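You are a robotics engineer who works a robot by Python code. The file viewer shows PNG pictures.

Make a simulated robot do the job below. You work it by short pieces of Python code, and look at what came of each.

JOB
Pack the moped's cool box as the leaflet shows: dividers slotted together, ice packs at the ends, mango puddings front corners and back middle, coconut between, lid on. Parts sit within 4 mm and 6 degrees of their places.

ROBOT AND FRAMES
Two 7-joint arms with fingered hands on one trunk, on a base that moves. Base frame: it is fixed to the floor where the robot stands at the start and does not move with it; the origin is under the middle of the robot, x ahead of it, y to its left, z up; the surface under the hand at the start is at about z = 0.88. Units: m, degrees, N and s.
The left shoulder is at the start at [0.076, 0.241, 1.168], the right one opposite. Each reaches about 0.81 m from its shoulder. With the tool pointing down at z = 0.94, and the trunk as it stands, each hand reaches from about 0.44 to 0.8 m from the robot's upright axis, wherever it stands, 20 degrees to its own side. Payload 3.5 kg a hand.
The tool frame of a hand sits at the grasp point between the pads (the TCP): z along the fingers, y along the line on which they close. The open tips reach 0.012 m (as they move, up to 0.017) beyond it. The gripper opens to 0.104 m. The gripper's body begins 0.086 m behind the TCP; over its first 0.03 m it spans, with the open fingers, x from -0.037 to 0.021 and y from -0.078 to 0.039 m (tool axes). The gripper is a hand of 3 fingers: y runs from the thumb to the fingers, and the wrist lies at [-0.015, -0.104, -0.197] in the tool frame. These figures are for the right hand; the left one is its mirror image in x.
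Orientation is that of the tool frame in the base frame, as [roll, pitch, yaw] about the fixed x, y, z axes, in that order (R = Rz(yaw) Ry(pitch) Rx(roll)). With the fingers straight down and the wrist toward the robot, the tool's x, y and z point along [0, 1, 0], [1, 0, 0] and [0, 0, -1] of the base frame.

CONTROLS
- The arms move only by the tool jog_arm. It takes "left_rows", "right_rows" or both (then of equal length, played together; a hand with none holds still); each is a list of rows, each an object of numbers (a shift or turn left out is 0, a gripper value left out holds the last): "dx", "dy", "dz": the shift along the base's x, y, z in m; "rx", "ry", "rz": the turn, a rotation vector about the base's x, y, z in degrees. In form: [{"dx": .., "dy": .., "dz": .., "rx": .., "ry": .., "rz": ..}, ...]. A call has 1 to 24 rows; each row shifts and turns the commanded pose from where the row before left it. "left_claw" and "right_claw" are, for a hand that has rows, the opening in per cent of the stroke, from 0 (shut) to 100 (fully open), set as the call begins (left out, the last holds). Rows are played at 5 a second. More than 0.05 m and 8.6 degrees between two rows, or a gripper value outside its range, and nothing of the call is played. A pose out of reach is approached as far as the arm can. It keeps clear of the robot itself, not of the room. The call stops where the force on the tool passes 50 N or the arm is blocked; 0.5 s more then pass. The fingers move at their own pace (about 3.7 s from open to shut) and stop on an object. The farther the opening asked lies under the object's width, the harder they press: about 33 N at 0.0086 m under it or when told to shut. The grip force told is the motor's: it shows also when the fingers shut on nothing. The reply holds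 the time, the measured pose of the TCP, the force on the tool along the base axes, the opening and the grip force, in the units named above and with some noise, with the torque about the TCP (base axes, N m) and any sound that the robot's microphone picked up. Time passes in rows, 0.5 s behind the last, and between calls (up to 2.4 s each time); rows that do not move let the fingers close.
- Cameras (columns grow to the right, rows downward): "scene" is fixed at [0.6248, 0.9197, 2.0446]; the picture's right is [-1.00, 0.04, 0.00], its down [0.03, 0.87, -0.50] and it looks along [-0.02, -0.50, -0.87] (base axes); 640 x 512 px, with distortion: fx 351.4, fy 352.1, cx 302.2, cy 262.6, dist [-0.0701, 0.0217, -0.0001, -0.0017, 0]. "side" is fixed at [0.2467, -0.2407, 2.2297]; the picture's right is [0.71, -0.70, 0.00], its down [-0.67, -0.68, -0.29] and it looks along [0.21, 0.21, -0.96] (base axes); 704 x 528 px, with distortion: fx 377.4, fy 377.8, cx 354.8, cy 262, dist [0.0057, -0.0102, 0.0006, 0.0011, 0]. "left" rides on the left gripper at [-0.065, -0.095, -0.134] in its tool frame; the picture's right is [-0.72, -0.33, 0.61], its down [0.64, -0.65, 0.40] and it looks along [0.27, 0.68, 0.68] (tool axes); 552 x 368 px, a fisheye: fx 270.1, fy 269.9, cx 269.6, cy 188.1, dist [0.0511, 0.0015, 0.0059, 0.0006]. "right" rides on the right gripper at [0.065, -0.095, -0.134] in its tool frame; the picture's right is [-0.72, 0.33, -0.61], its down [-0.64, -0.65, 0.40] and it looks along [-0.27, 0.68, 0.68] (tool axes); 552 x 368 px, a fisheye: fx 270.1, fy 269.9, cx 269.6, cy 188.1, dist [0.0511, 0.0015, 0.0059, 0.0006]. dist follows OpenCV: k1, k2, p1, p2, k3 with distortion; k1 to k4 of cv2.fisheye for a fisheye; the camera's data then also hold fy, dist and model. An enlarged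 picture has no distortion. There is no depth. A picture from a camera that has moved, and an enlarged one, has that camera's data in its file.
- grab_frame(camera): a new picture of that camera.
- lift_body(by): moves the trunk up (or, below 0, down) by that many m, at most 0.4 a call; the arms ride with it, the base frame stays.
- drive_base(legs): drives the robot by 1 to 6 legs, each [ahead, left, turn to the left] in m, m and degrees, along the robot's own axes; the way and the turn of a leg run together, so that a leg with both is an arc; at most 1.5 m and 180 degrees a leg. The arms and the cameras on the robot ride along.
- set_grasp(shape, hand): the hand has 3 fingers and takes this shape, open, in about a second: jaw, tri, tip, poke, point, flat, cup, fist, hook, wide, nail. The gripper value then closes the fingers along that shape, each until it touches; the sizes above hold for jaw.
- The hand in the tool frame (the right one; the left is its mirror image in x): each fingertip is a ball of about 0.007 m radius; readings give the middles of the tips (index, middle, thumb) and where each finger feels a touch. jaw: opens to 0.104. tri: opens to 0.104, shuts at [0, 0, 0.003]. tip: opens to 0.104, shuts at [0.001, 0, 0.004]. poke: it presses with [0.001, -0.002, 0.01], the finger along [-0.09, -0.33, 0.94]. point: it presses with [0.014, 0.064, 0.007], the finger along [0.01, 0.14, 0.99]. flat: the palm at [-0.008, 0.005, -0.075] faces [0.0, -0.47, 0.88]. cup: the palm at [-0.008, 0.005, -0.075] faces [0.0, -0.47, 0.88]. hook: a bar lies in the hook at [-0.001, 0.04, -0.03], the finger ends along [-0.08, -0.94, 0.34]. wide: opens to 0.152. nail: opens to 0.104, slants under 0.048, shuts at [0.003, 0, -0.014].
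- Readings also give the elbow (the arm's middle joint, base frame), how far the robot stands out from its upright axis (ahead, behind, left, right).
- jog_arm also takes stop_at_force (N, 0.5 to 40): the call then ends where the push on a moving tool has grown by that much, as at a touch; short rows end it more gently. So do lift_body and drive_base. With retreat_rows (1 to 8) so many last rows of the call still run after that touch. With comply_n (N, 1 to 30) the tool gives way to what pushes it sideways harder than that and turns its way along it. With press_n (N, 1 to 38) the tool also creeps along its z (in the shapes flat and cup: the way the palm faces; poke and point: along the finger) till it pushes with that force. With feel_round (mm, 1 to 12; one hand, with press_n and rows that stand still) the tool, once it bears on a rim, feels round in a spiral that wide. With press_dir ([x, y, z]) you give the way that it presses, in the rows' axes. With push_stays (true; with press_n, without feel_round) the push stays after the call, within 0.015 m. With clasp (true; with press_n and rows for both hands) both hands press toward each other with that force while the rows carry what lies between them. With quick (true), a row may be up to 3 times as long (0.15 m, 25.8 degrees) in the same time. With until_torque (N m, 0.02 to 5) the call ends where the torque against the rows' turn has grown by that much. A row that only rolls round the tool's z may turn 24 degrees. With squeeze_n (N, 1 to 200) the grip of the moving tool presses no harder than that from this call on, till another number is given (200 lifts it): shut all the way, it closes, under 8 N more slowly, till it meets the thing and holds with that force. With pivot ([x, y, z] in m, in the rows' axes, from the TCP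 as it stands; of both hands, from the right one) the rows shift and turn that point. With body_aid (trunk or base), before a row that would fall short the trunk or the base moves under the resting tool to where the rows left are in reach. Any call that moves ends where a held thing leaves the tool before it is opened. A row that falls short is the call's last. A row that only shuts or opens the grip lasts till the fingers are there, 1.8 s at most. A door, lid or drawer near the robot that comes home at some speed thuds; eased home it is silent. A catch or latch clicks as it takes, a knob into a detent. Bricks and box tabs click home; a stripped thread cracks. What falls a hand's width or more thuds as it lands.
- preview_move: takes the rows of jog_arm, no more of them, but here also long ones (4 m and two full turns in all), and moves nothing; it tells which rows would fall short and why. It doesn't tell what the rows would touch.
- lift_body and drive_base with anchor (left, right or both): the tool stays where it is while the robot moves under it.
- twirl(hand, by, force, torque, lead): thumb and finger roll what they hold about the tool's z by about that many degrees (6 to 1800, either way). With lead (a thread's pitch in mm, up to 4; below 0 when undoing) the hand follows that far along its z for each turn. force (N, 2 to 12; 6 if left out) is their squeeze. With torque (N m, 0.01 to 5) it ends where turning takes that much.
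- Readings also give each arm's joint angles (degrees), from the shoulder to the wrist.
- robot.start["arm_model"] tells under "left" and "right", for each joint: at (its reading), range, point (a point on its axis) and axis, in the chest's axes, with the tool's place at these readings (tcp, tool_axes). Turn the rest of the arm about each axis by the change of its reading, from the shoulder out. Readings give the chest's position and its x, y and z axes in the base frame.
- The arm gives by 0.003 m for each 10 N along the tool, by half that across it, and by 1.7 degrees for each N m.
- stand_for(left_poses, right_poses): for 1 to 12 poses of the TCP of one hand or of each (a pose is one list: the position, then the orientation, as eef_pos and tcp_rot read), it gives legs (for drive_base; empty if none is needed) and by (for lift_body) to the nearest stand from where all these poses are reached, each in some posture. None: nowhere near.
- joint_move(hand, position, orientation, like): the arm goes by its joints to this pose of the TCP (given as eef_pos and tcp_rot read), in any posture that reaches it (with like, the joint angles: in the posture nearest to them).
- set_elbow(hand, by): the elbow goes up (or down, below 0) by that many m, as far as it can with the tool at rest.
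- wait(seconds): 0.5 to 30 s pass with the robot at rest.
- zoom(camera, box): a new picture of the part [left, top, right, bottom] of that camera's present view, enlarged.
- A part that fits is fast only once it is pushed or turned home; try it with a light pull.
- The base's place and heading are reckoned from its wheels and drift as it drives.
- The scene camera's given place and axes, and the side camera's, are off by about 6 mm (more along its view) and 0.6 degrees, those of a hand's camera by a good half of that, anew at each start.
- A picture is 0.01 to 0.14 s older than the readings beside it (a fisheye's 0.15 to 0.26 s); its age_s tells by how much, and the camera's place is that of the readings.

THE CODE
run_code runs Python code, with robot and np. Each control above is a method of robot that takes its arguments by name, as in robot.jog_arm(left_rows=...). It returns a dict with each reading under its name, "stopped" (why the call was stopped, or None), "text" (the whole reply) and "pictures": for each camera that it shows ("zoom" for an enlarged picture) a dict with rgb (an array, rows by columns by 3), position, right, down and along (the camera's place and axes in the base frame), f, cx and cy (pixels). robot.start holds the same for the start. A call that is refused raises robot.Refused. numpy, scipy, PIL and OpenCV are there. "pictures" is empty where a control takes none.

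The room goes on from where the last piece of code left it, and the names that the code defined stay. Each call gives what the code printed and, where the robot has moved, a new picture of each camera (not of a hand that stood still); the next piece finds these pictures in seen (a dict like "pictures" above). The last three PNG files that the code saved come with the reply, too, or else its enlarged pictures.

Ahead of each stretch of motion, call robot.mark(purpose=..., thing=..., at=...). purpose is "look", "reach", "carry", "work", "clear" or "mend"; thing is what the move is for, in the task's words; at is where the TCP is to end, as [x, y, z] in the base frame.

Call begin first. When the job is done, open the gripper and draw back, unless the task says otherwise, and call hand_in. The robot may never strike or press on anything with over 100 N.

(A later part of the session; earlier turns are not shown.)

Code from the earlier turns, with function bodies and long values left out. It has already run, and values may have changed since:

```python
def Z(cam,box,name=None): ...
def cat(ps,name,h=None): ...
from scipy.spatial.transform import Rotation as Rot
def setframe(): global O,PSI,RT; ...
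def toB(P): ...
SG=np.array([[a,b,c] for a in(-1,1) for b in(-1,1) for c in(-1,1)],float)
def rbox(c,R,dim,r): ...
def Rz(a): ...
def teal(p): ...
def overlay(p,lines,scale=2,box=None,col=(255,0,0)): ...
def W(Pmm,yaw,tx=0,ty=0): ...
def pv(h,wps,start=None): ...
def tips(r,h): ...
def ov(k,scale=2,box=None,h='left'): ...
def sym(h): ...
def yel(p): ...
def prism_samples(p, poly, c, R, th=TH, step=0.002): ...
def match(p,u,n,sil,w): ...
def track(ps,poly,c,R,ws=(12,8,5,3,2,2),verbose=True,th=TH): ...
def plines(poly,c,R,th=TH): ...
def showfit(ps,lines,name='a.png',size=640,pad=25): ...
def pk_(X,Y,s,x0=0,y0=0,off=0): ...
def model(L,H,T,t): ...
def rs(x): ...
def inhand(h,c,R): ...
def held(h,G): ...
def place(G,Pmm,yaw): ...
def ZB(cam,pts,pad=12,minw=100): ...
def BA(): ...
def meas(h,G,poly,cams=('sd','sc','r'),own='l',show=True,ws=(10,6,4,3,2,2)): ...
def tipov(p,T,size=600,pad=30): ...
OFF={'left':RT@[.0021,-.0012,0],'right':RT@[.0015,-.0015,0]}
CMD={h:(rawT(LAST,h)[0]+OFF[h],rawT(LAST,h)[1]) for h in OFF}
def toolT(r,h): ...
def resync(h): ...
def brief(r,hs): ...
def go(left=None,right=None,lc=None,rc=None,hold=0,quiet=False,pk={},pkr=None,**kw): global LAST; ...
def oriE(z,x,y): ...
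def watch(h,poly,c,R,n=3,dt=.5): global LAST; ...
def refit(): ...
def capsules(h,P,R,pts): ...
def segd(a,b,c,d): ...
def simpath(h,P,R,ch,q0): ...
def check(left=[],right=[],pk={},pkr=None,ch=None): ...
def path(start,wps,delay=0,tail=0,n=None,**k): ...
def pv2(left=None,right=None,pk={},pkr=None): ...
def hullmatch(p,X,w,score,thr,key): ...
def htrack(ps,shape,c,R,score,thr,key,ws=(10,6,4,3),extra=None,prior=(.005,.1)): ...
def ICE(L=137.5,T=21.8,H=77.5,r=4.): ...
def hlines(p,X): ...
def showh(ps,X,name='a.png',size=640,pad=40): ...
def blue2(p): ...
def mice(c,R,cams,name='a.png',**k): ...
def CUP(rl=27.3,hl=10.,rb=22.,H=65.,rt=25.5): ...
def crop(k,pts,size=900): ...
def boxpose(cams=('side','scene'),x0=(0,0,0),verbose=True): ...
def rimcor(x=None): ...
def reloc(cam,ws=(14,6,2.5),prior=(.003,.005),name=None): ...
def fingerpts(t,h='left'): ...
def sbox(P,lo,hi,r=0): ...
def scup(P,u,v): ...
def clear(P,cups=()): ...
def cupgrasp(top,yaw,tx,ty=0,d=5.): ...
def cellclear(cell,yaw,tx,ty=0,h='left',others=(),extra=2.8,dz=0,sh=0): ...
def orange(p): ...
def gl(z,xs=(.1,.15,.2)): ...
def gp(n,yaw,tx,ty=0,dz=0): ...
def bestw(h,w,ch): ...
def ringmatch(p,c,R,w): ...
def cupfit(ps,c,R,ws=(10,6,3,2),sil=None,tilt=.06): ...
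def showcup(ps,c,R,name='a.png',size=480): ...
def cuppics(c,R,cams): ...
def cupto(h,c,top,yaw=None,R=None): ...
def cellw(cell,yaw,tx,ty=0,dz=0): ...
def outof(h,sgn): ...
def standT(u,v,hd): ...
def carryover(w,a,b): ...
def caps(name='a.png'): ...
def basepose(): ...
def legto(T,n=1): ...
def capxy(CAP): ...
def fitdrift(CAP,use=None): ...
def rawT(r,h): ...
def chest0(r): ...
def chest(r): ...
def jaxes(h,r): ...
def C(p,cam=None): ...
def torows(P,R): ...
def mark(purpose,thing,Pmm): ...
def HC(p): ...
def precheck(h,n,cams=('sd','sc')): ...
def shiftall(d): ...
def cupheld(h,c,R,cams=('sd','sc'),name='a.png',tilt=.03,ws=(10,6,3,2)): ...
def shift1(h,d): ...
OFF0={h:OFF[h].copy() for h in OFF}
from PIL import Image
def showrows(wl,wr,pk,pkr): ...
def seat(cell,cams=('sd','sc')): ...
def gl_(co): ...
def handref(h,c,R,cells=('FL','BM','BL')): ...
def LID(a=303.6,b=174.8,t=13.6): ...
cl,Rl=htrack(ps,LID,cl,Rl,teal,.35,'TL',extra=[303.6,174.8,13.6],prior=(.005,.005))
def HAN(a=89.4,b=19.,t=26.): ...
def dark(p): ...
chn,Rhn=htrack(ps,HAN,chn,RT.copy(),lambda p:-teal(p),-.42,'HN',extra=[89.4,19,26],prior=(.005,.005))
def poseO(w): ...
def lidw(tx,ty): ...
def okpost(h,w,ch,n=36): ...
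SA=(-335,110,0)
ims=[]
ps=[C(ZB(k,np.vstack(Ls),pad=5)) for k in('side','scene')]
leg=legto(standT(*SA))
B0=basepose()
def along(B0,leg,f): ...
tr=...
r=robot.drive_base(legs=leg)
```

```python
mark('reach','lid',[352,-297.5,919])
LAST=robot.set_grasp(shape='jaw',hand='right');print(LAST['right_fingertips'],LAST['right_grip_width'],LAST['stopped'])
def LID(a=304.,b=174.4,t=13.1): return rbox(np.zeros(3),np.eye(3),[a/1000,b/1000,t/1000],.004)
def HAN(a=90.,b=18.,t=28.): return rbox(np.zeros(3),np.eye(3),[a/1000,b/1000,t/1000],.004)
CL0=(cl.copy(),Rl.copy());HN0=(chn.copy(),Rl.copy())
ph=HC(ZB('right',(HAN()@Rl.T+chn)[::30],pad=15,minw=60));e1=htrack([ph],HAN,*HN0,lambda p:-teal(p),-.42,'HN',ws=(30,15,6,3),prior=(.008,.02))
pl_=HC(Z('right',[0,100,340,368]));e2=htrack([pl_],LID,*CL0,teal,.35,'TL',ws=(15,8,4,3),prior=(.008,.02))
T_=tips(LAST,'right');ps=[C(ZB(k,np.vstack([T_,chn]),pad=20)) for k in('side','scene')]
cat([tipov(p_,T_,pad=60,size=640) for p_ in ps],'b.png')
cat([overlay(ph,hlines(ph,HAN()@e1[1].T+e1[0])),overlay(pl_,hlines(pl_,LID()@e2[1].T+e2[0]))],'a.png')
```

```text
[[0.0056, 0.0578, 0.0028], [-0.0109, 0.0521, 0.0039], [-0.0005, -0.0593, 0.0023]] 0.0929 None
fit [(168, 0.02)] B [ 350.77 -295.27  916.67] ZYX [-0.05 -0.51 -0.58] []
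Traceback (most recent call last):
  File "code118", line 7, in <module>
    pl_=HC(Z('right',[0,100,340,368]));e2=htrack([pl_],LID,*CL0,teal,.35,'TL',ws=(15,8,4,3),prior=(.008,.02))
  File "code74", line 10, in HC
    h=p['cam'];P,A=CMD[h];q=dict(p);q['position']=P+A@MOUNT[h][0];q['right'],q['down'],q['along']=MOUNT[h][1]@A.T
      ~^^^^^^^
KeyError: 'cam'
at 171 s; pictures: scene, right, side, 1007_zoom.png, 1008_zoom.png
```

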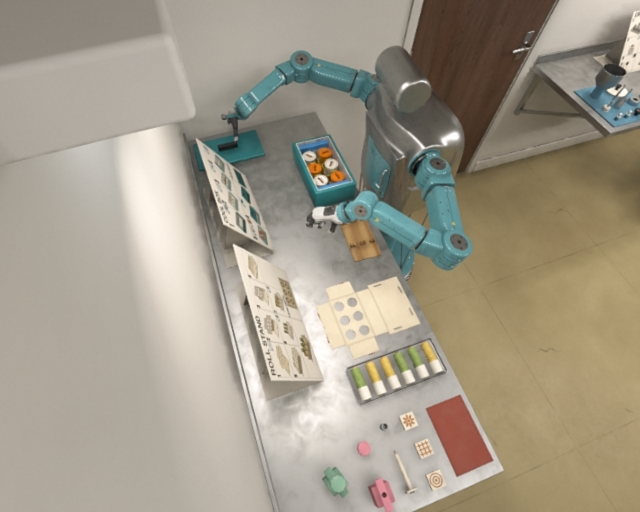

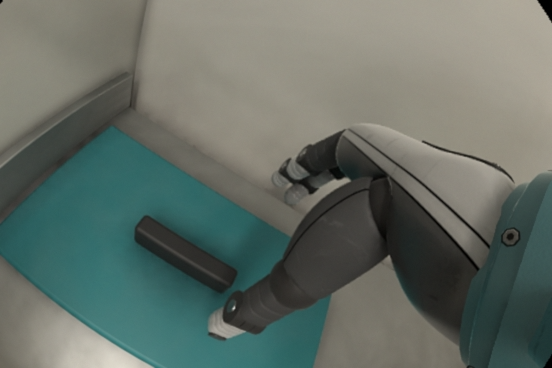

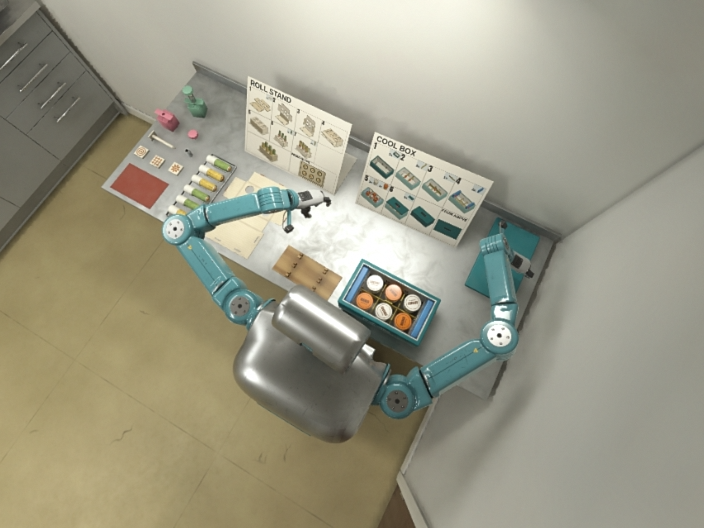

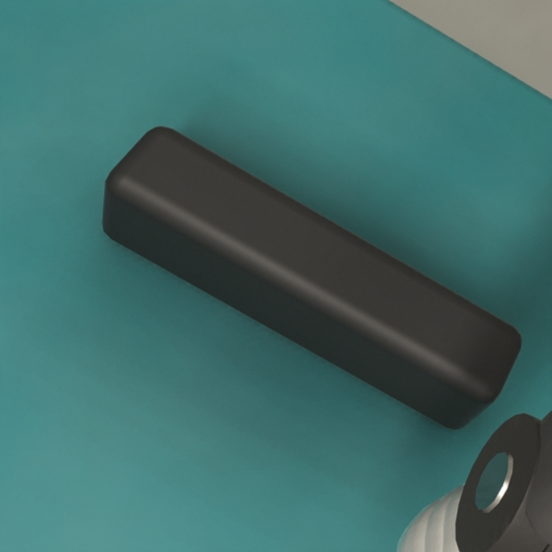

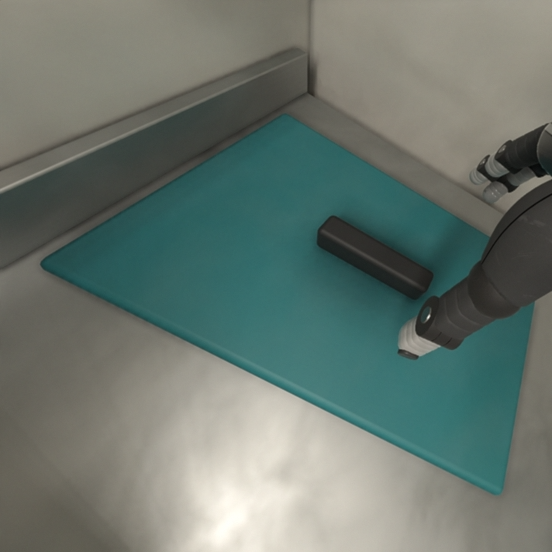

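```python
pl_=HC(dict(Z('right',[0,100,340,368]),cam='right'));e2=htrack([pl_],LID,*CL0,teal,.35,'TL',ws=(15,8,4,3),prior=(.008,.02))
T_=tips(LAST,'right');ps=[C(ZB(k,np.vstack([T_,chn]),pad=20)) for k in('side','scene')]
cat([tipov(p_,T_,pad=60,size=640) for p_ in ps],'b.png')
cat([overlay(ph,hlines(ph,HAN()@e1[1].T+e1[0])),overlay(pl_,hlines(pl_,LID()@e2[1].T+e2[0]))],'a.png')
print(toB(CL0[0])*1000,toB(HN0[0])*1000)
for ty in(10,12,14):
    w=W([352.3,-297.3,918],-90,0,ty);print(ty,bestw('right',w,chest(LAST))[:2],pv('right',[w])['text'][:100])
```

```text
fit [(204, 0.02)] B [ 350.85 -294.85  895.97] ZYX [-0.17 -0.27 -0.18] []
[ 352.3006 -296.9234  894.2206] [ 352.162  -297.7807  914.3112]
10 (np.float64(33.677712551341344), array([  99.0501,   22.7521, -108.8292,   37.985 ,   66.3742,  -81.3223,  113.9065])) every row is in reach
right fingertips at the last pose, as now bent (base frame): [[0.937, -0.402, 
12 (np.float64(34.592047110104545), array([  99.9891,   24.9723, -110.1928,   42.9906,   66.035 ,  -80.408 ,  117.8961])) every row is in reach
right fingertips at the last pose, as now bent (base frame): [[0.937, -0.402, 
14 (np.float64(35.58275384625102), array([ 100.8043,   26.8423, -111.3907,   47.2522,   65.4315,  -79.4172,  121.5699])) every row is in reach
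right fingertips at the last pose, as now bent (base frame): [[0.937, -0.402,
at 171 s; pictures: scene, side, b.png
```

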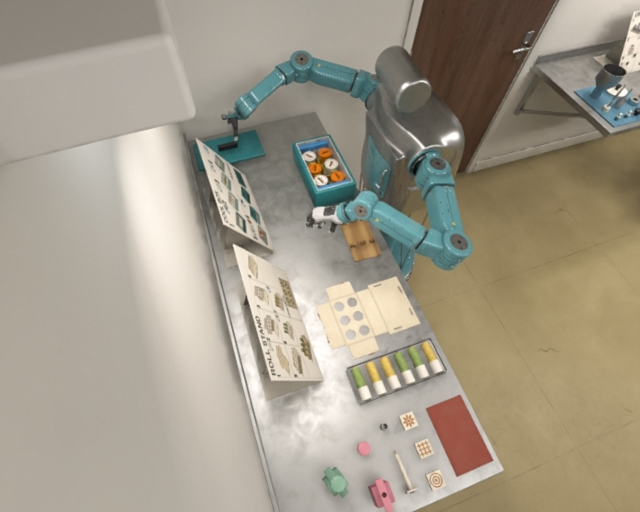

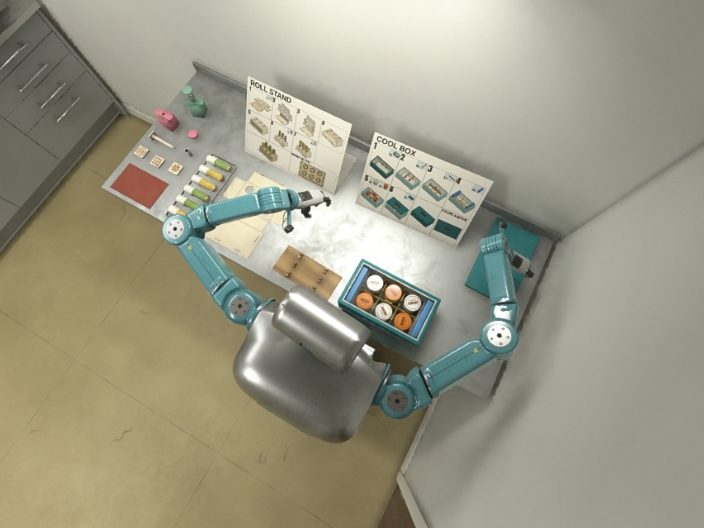

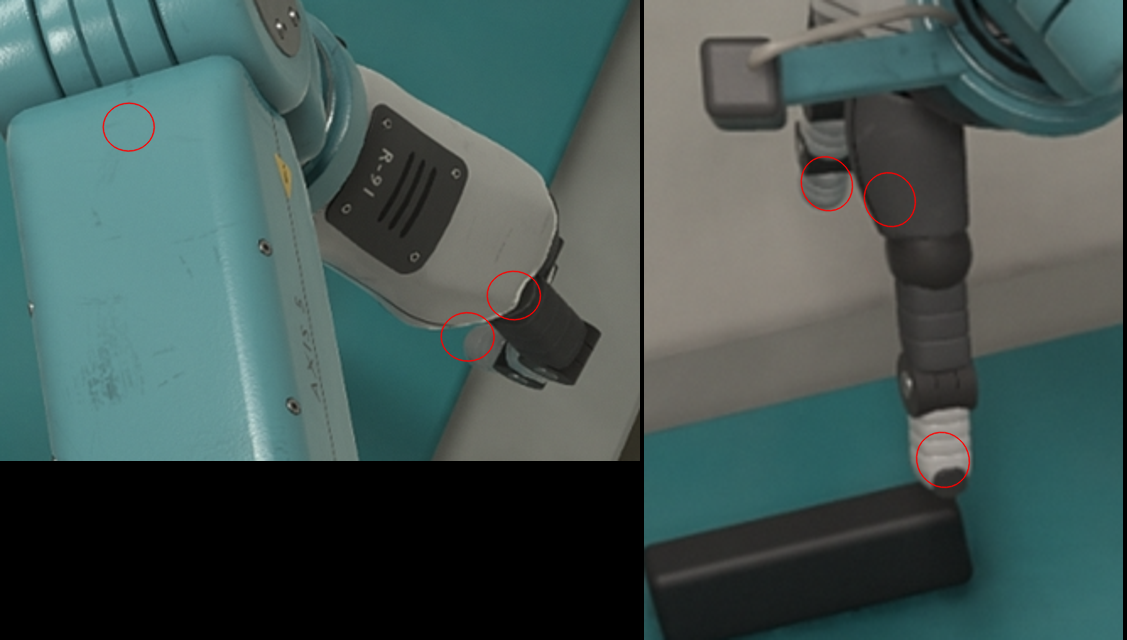

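```python
shift1('right',RT@np.array([-.0014,.0015,.001]))
wr=[W([351.6,-297.4,950],-90,0,12),W([351.6,-297.4,919.5],-90,0,12)]
mark('reach','lid',[351.6,-297.4,919.5])
go(right=wr,rc=32,pk=dict(acc=.004,blend=.015,vmax=.014))
T_=tips(LAST,'right');ps=[C(ZB(k,np.vstack([T_,chn]),pad=25)) for k in('side','scene')]+[HC(ZB('right',(HAN()@Rl.T+chn)[::30],pad=15,minw=60))]
cat([tipov(p_,T_,pad=120,size=620) for p_ in ps],'b.png')
pl_=HC(dict(Z('right',[0,60,360,368]),cam='right'));e2=htrack([pl_],LID,*CL0,teal,.35,'TL',ws=(15,8,4,3),prior=(.008,.02))
e1=htrack(ps[-1:],HAN,*HN0,lambda p:-teal(p),-.42,'HN',ws=(20,10,6,3),prior=(.008,.01))
```

```text
rows 8
right cmd [ 351.6 -297.4  919.5] read-cmd [-0.5  1.8  0.4] fk-cmd [-0.2  0.8  0.8] ang [-89.8  11.9  -0.1] 0.22 F [-0.3  0.1 -0.9] T [-0.   -0.01  0.  ] w 0.0337 gf 0.1 
   q [101.6, 25.8, -112.5, 46.1, 67.7, -80.7, 119.6] elb [  10. -247. 1168.] tips [[5.9, 23.1, 3.6], [-11.2, 24.2, 3.6], [0.9, -25.2, 3.2]]
t 173.1 stopped: None {}
fit [(153, 0.02)] B [ 351.91 -297.29  895.46] ZYX [-0.22 -0.18  0.04] []
fit [(96, 0.04)] B [ 352.23 -298.39  914.98] ZYX [-0.34  0.04  0.07] []
at 173 s; pictures: scene, right, side, b.png
```

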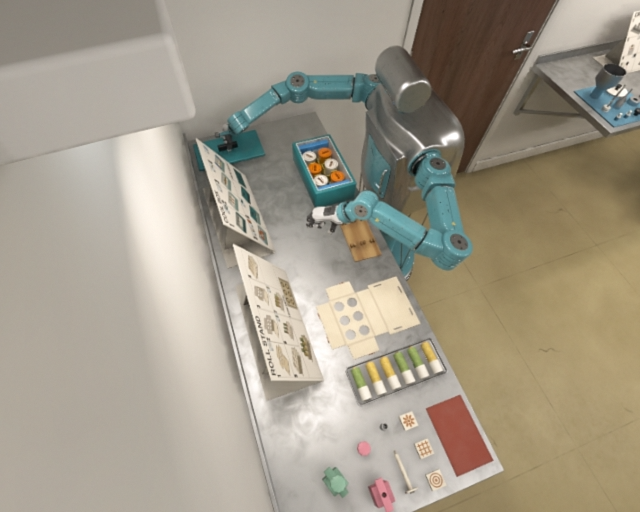

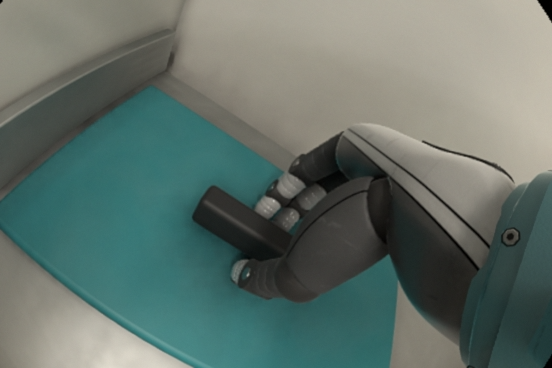

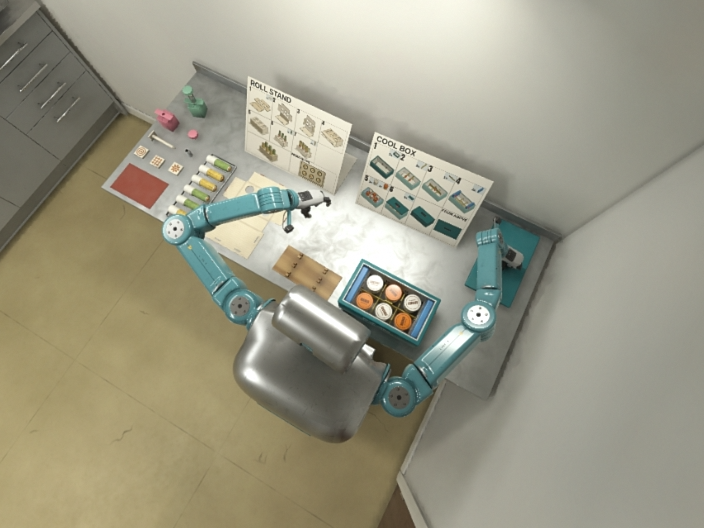

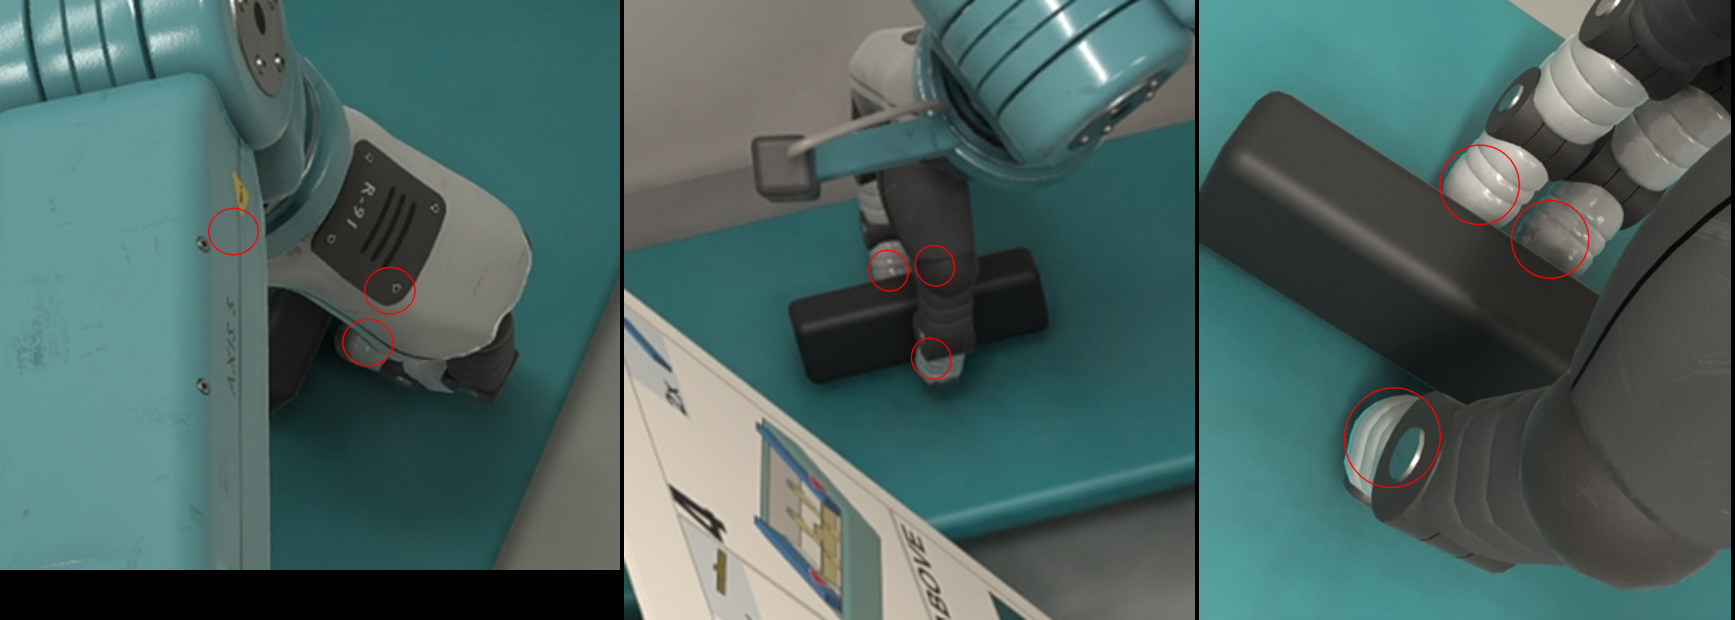

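```python
go(right=[],rc=0,hold=2,squeeze_n=30)
def mlid(c,R,name='a.png',ws=(10,6,4,3),hand=True,prior=(.008,.05)):
    X=LID()@R.T+c;ps=[C(ZB(k,X[::30],pad=12)) for k in('side','scene')]
    Fm=htrack(ps,LID,c,R,teal,.35,'TL',ws=ws,prior=prior)
    pl_=HC(dict(Z('right',[0,60,360,368]),cam='right'));Hm=htrack([pl_],LID,*Fm,teal,.35,'TL',ws=(15,8,4,3),prior=prior)
    if name: showh(ps+[pl_],LID()@Fm[1].T+Fm[0],name,size=640)
    return Fm,Hm
F,H=mlid(*CL0);GL=inhand('right',*F)
```

```text
rows 2
right cmd [ 351.6 -297.4  919.5] read-cmd [-0.1  2.1  0.5] fk-cmd [0.1 1.  0.5] ang [-89.7  12.   -0.1] 0.29 F [ 0.3 -0.4  0.2] T [0.   0.   0.08] w 0.0116 gf 30.3 
   q [101.6, 25.8, -112.6, 46.2, 67.6, -80.6, 119.6] elb [  10. -247. 1168.] tips [[2.5, 12.3, 3.8], [-11.0, 12.7, 3.3], [-1.3, -14.2, 2.0]]
t 174.8 stopped: None {'right_touch': [[0.0029, 0.0094, 0.0041], [-0.0114, 0.0092, 0.003], [-0.0009, -0.0092, 0.0021]]}
fit [(168, 0.29), (169, 0.22)] B [ 351.05 -294.23  894.29] ZYX [ 0.77 -0.08  0.07] []
fit [(154, 0.04)] B [ 351.15 -294.62  895.71] ZYX [ 0.74 -0.15  0.05] []
at 175 s; pictures: scene, right, side, a.png
```

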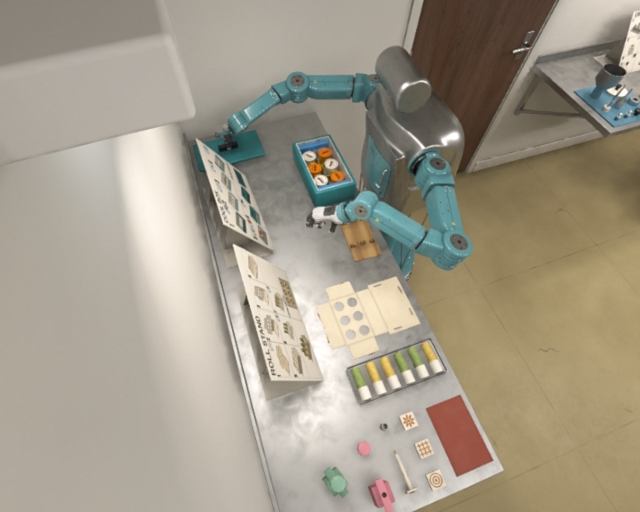

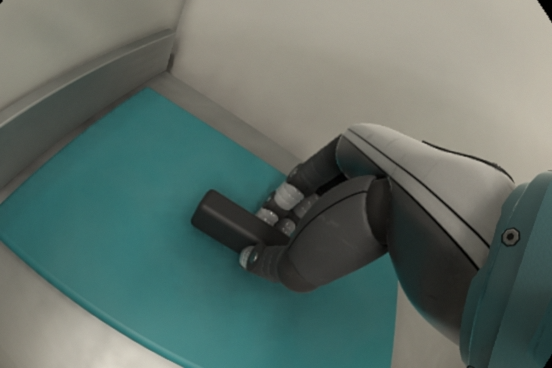

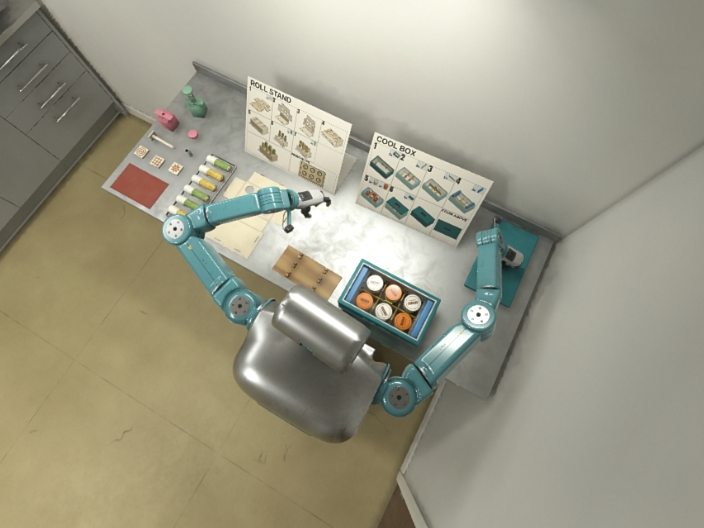

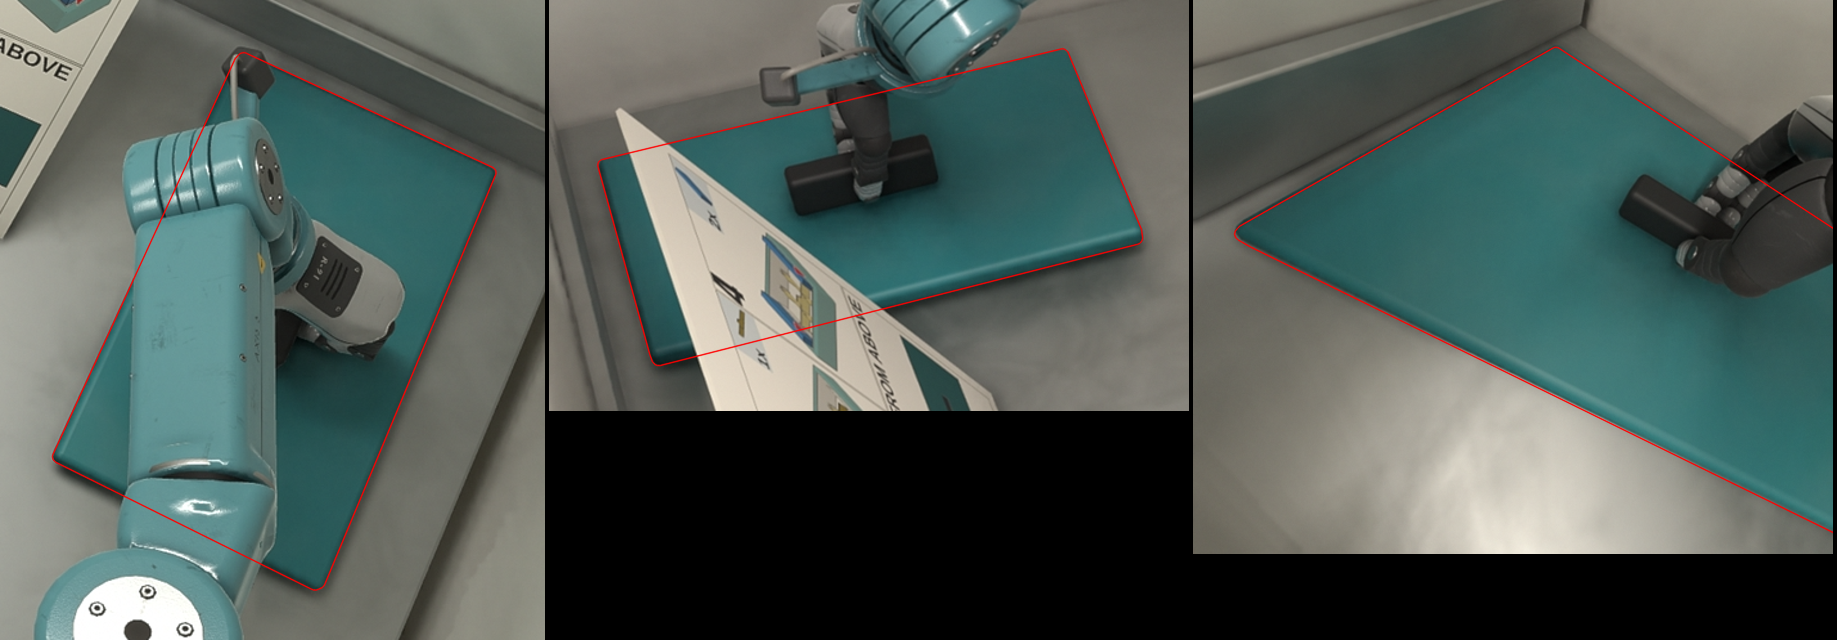

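```python
wr=[place(GL,[348,-294.5,915],.7),place(GL,[320,-295,1022],.7)]
mark('carry','lid',[0,0,1013])
go(right=wr,pk=dict(acc=.007,blend=.01))
F,H=mlid(*held('right',GL),ws=(20,10,6,3))
```

```text
rows 8
right cmd [ 320.6 -298.1 1047.2] read-cmd [-0.6  2.6 -1. ] fk-cmd [-0.5  1.5  0.3] ang [-89.9  11.9  -0.1] 0.15 F [ 0.3  0.6 -3.8] T [-0.02 -0.01 -0.01] w 0.0107 gf 29.6 
   q [117.2, 33.6, -111.1, 62.1, 70.2, -94.2, 118.3] elb [ -19. -283. 1241.] tips [[5.7, 12.7, 3.5], [-11.0, 12.7, 3.3], [-0.2, -14.5, 3.1]]
t 176.9 stopped: None {'right_touch': [[0.0059, 0.0084, 0.0037], [-0.0114, 0.0083, 0.0022], [0.0004, -0.0097, 0.0032]]}
fit [(168, 0.27), (190, 0.21)] B [ 319.75 -294.17 1021.04] ZYX [-0.15  0.97  0.29] []
fit [(152, 0.01)] B [ 319.97 -294.97 1022.9 ] ZYX [-0.41  0.72  0.49] []
at 177 s; pictures: scene, right, side, a.png
```

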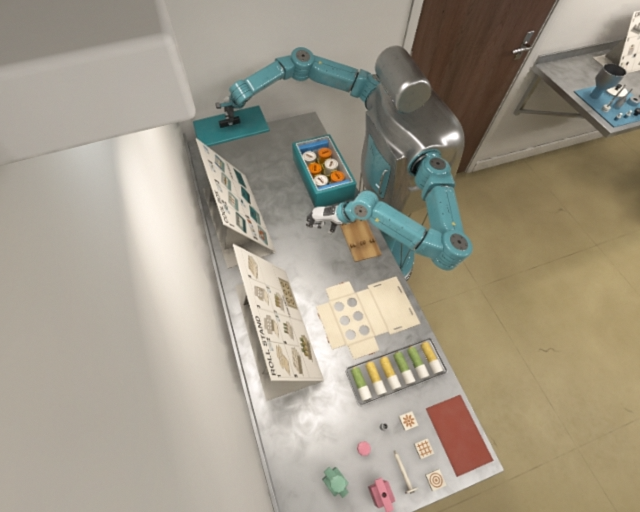

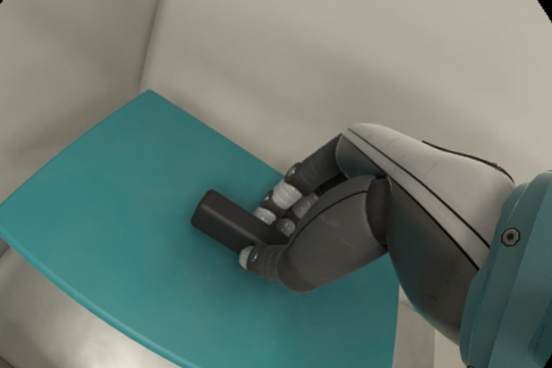

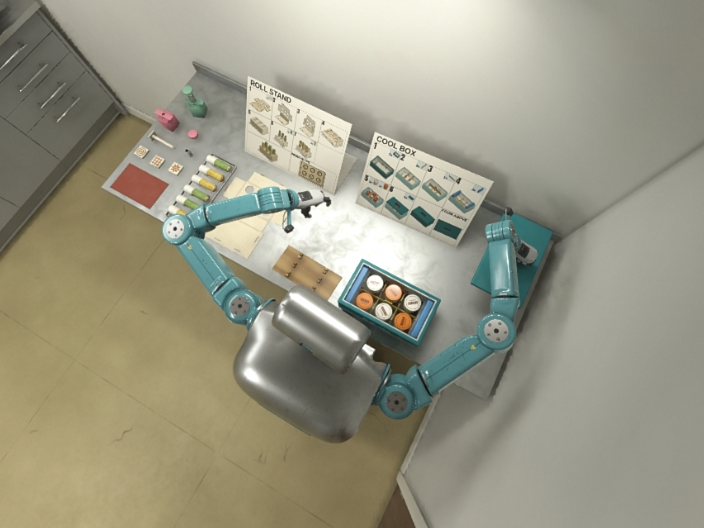

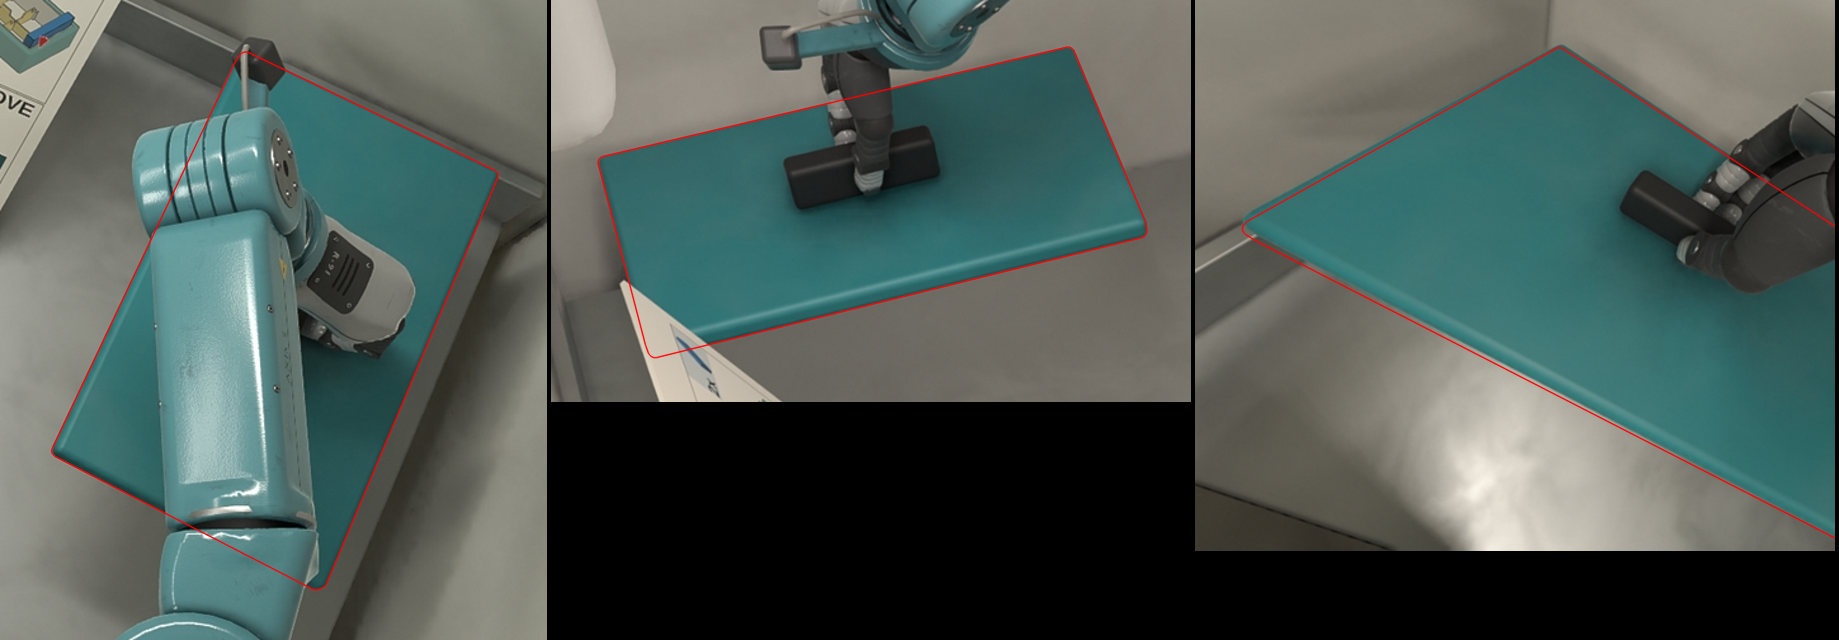

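```python
GL=inhand('right',*F);OFFr=OFF['right'].copy()
hd_=Rot.from_matrix(RT.T@basepose()[1]).as_rotvec(degrees=True)[2]
leg=legto(standT(-480,145,hd_));leg[0][2]=0.;print(leg)
mark('carry','lid',[0,0,1013])
r=robot.drive_base(legs=leg);LAST=r;print(r['stopped'],r['time_s'],r['robot x, y, heading'],r['right_force'])
fitdrift(caps('b.png'))
for h in CMD: resync(h)
print({h:(toB(CMD[h][0])*1000).round(1) for h in CMD},toB(basepose()[0]),toB(held('right',GL)[0])*1000)
F,H=mlid(*held('right',GL),ws=(25,12,6,3));GL=inhand('right',*F)
wr=[place(GL,[120,-180,1024],18),place(GL,[0,0,1020],90),place(GL,[0,0,1004],90)]
pkr=dict(acc=.007,blend=[.05,.012],vmax=.028)
check(right=wr,pk=pkr);pv2(None,wr,pkr)
Pp,Rp=path(CMD['right'],wr,**pkr)
for a_,b_ in zip(Pp,Rp.as_matrix()):
    Xb=np.array([toB(x) for x in (SG*[.152,.0872,.0065])@(b_@GL[1]).T+a_+b_@GL[0]])*1000;print(Xb.mean(0).round(),'vmin %.0f umax %.0f umin %.0f zmin %.0f'%(Xb[:,1].min(),Xb[:,0].max(),Xb[:,0].min(),Xb[:,2].min()-8),Rot.from_matrix(RT.T@b_@GL[1]).as_rotvec(degrees=True).round(1))
```

```text
[[-0.14278083421834897, 0.0389994315365331, 0.0]]
None 178.6 [0.0027, -0.1415, 14.9] [0.7, 0.2, -3.4]
left 1 [ 5.8 -3.4 -4.7] 0.4
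left 3 [  2.1  -1.  -11.2] 0.5
right 1 [  2.2   3.9 -11.3] 47.6
right 3 [ 19.5  -3.2 -10.7] 0.2
drift [ 9.4 -1.7  0. ] 1.18 [ 1.  -1.2  0.6  0.1 -1.4 -1.5 -0.2  2.6]
{'left': array([   4.1,  392.8, 1050.5]), 'right': array([ 177.6, -257.4, 1047.9])} [-0.475   0.1437  0.    ] [ 176.7498 -253.3875 1021.7275]
fit [(165, 0.26), (207, 0.03)] B [ 175.92 -254.94 1021.42] ZYX [-0.13  0.96  0.25] []
fit [(152, 0.01)] B [ 177.03 -254.09 1023.67] ZYX [-0.24  0.7   0.54] []
0 gap 377 (0, 0) wall 126 margins 19 22 elbows [-298.  667. 1186.] [-145. -240. 1240.]
1 gap 377 (0, 0) wall 131 margins 19 22 elbows [-298.  667. 1186.] [-148. -245. 1243.]
2 gap 377 (0, 0) wall 124 margins 19 23 elbows [-298.  667. 1186.] [-155. -252. 1251.]
3 gap 377 (0, 0) wall 112 margins 19 22 elbows [-298.  667. 1186.] [-163. -264. 1250.]
4 gap 377 (0, 0) wall 101 margins 19 21 elbows [-298.  667. 1186.] [-170. -275. 1250.]
5 gap 377 (0, 0) wall 94 margins 19 19 elbows [-298.  667. 1186.] [-175. -282. 1248.]
6 gap 377 (0, 0) wall 89 margins 19 22 elbows [-298.  667. 1186.] [-183. -287. 1256.]
7 gap 377 (0, 0) wall 81 margins 19 26 elbows [-298.  667. 1186.] [-192. -295. 1262.]
8 gap 368 (5, 8) wall 76 margins 19 30 elbows [-298.  667. 1186.] [-200. -300. 1268.]
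9 gap 353 (5, 8) wall 73 margins 19 30 elbows [-298.  667. 1186.] [-207. -303. 1274.]
10 gap 342 (5, 8) wall 70 margins 19 27 elbows [-298.  667. 1186.] [-212. -306. 1280.]
11 gap 335 (5, 8) wall 69 margins 19 24 elbows [-298.  667. 1186.] [-217. -307. 1285.]
12 gap 330 (5, 8) wall 69 margins 19 21 elbows [-298.  667. 1186.] [-220. -307. 1289.]
13 gap 327 (8, 8) wall 69 margins 19 19 elbows [-298.  667. 1186.] [-223. -307. 1293.]
14 gap 319 (8, 8) wall 71 margins 19 18 elbows [-298.  667. 1186.] [-223. -305. 1297.]
15 gap 319 (8, 8) wall 69 margins 19 17 elbows [-298.  667. 1186.] [-224. -307. 1296.]
16 gap 313 (8, 8) wall 73 margins 19 16 elbows [-298.  667. 1186.] [-220. -303. 1295.]
17 gap 312 (8, 8) wall 73 margins 19 16 elbows [-298.  667. 1186.] [-217. -303. 1292.]
17 ['every row is in reach']
[ 176. -255. 1021.] vmin -343 umax 328 umin 24 zmin 1004 [ 0.3  1.  -0.1]
[ 172. -249. 1022.] vmin -340 umax 326 umin 18 zmin 1004 [0.2 0.9 1.2]
[ 164. -238. 1022.] vmin -336 umax 321 umin 6 zmin 1005 [0.2 0.8 3.8]
[ 152. -223. 1023.] vmin -329 umax 314 umin -11 zmin 1006 [0.1 0.5 7.7]
[ 136. -202. 1023.] vmin -320 umax 304 umin -31 zmin 1008 [ 0.1  0.3 12.4]
[ 121. -180. 1023.] vmin -307 umax 291 umin -50 zmin 1009 [ 0.   0.1 16.5]
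[ 109. -163. 1023.] vmin -302 umax 283 umin -65 zmin 1009 [ 0.  -0.  22.6]
[  99. -148. 1023.] vmin -300 umax 274 umin -76 zmin 1009 [ 0.  -0.  30.3]
[  86. -130. 1023.] vmin -292 umax 260 umin -87 zmin 1008 [-0. -0. 38.]
[  73. -111. 1022.] vmin -280 umax 242 umin -95 zmin 1008 [ 0.  -0.  45.7]
[  61.  -92. 1022.] vmin -266 umax 221 umin -100 zmin 1008 [ 0.  -0.  53.4]
[  48.  -72. 1022.] vmin -248 umax 198 umin -102 zmin 1007 [-0. -0. 61.]
[  35.  -53. 1021.] vmin -226 umax 171 umin -101 zmin 1007 [ 0.  -0.  68.7]
[  22.  -34. 1021.] vmin -202 umax 143 umin -98 zmin 1006 [ 0.  -0.  76.4]
[  10.  -16. 1020.] vmin -176 umax 113 umin -93 zmin 1006 [ 0.  -0.  83.8]
[   4.   -6. 1020.] vmin -159 umax 93 umin -84 zmin 1005 [ 0.  -0.  89.5]
[   0.   -0. 1011.] vmin -152 umax 87 umin -87 zmin 997 [ 0.  0. 90.]
[  -0.   -0. 1004.] vmin -152 umax 87 umin -87 zmin 989 [ 0.  0. 90.]
at 179 s; pictures: scene, right, left, side, b.png, a.png
```

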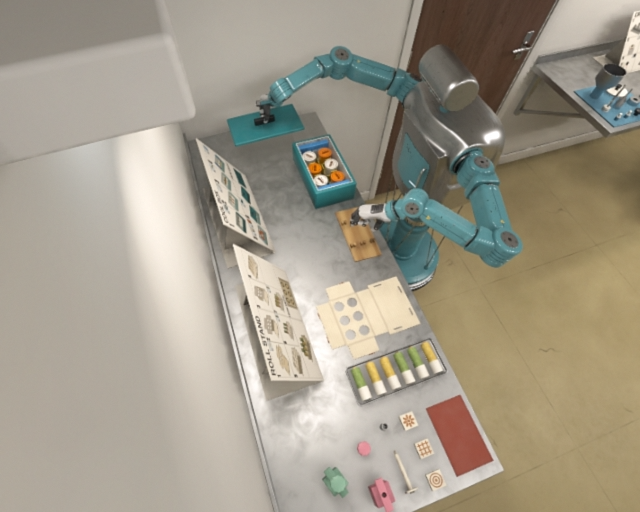

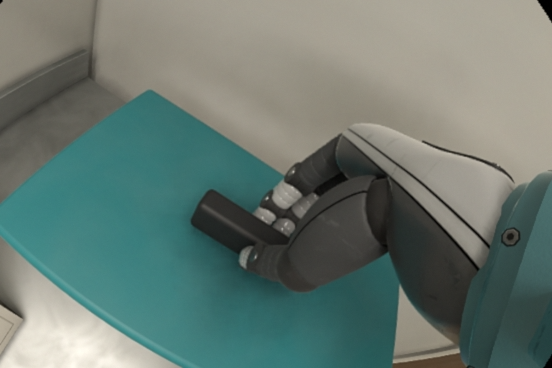

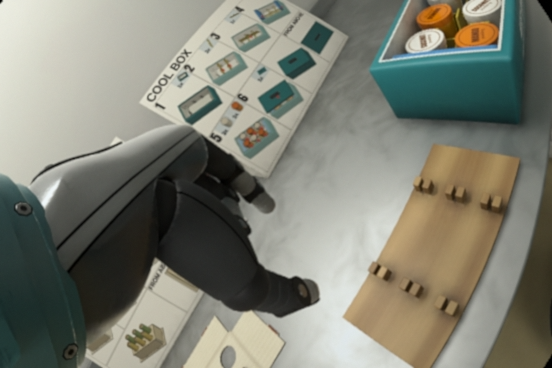

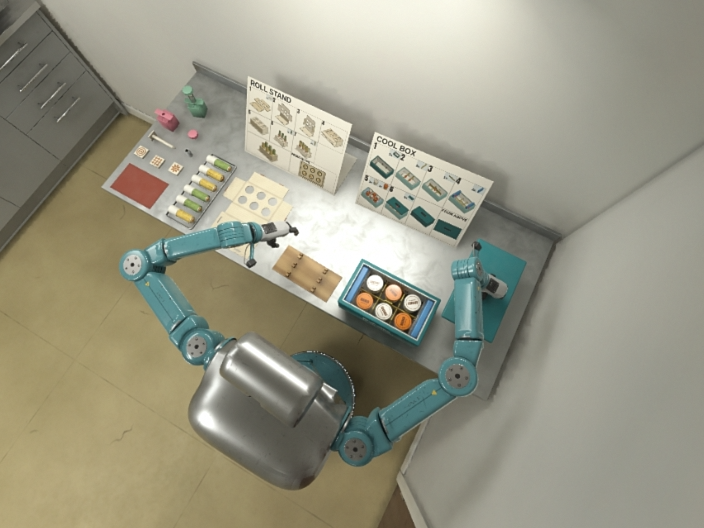

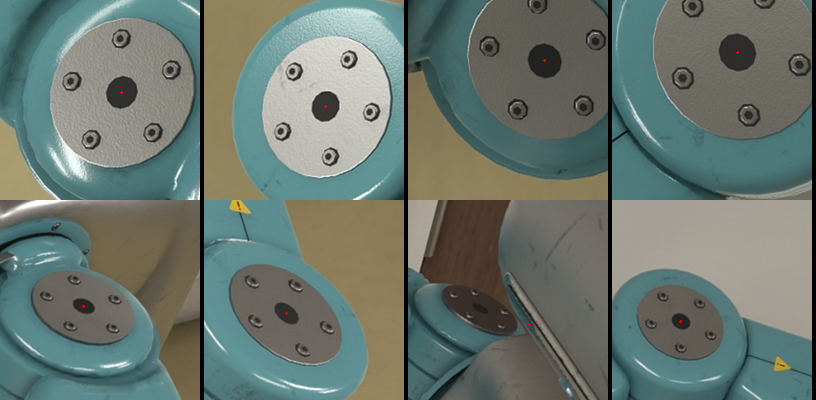

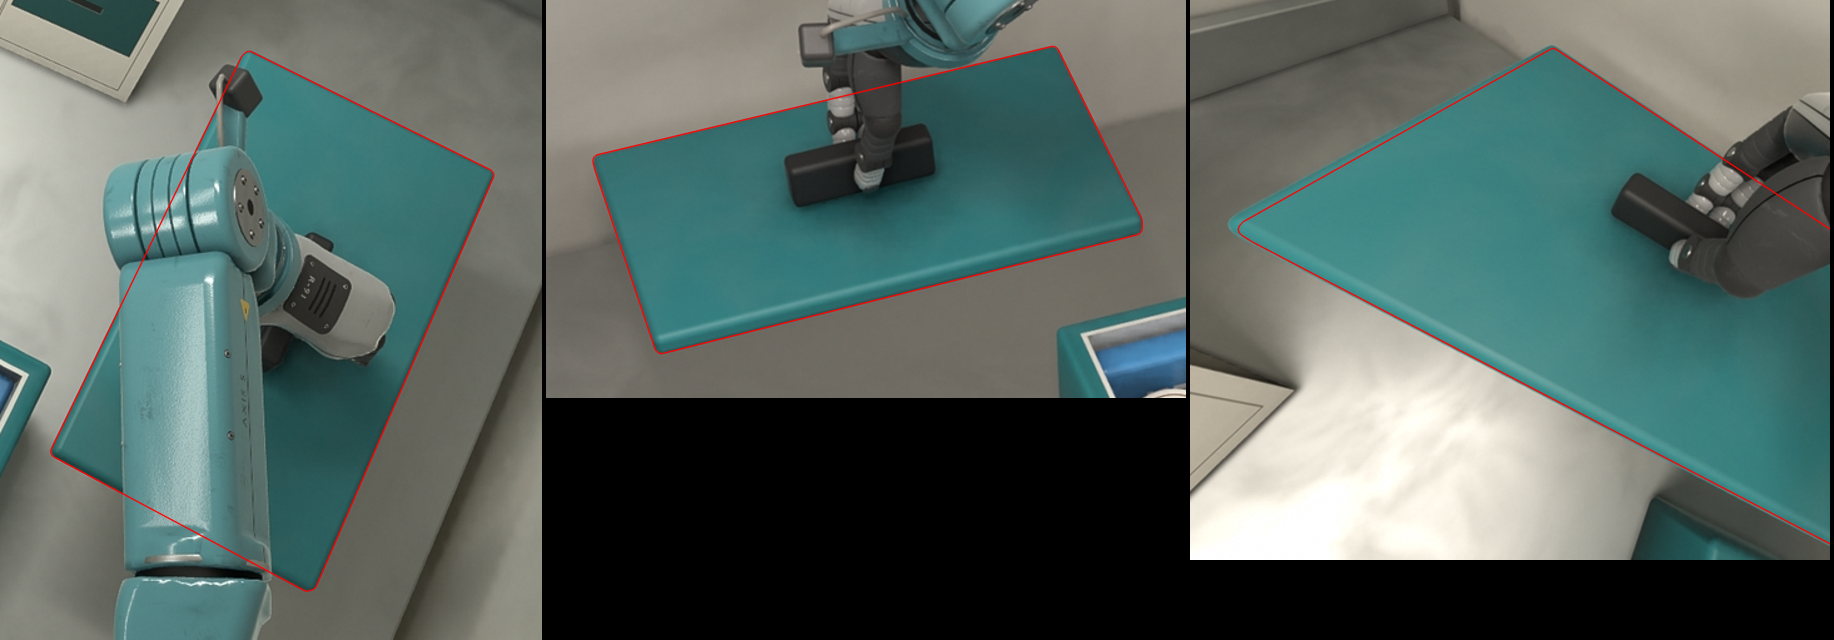

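```python
mark('carry','lid',toB(wr[-1][0])*1000)
HL=inhand('right',*H)
go(right=wr,pk=pkr)
F,H=mlid(*held('right',GL),ws=(8,5,3,2),name=None)
X=LID()@F[1].T+F[0];ps=[C(ZB(k,X[::30],pad=12)) for k in('side','scene')];showh(ps,X,'a.png',size=950)
HL2=inhand('right',*H);print('change in hand',(HL2[0]-HL[0])*1000,Rot.from_matrix(HL2[1]@HL[1].T).as_rotvec(degrees=True))
pl_=C(ZB('left',X[::30],pad=12));Image.fromarray(overlay(pl_,hlines(pl_,X),1.6)).save('b.png')
```

```text
rows 17
right cmd [   2.3    1.2 1030.5] read-cmd [ 0.8 -0.3 -0.2] fk-cmd [ 0.6  0.1 -0.3] ang [ 0.3 13.  -0.1] 0.18 F [-0.4 -0.3 -3.7] T [-0.02 -0.01  0.01] w 0.0102 gf 29.5 
   q [121.2, 51.2, -103.7, 128.4, 67.3, -66.0, 88.3] elb [-225. -314. 1239.] tips [[5.9, 12.7, 3.8], [-11.3, 12.9, 4.7], [-0.2, -14.5, 3.1]]
t 182.8 stopped: None {'right_touch': [[0.0063, 0.0091, 0.0031], [-0.0111, 0.0076, 0.0045], [0.0001, -0.0086, 0.0025]]}
fit [(141, 0.19), (85, 0.02)] B [   0.32    4.89 1004.91] ZYX [88.78 -0.63  1.41] []
fit [(138, 0.24)] B [  -1.64   -0.99 1008.03] ZYX [89.44 -1.28  2.42] []
change in hand [-1.6018 -0.7732 -2.1854] [1.9715 1.039  0.894 ]
at 183 s; pictures: scene, right, side, a.png, b.png
```

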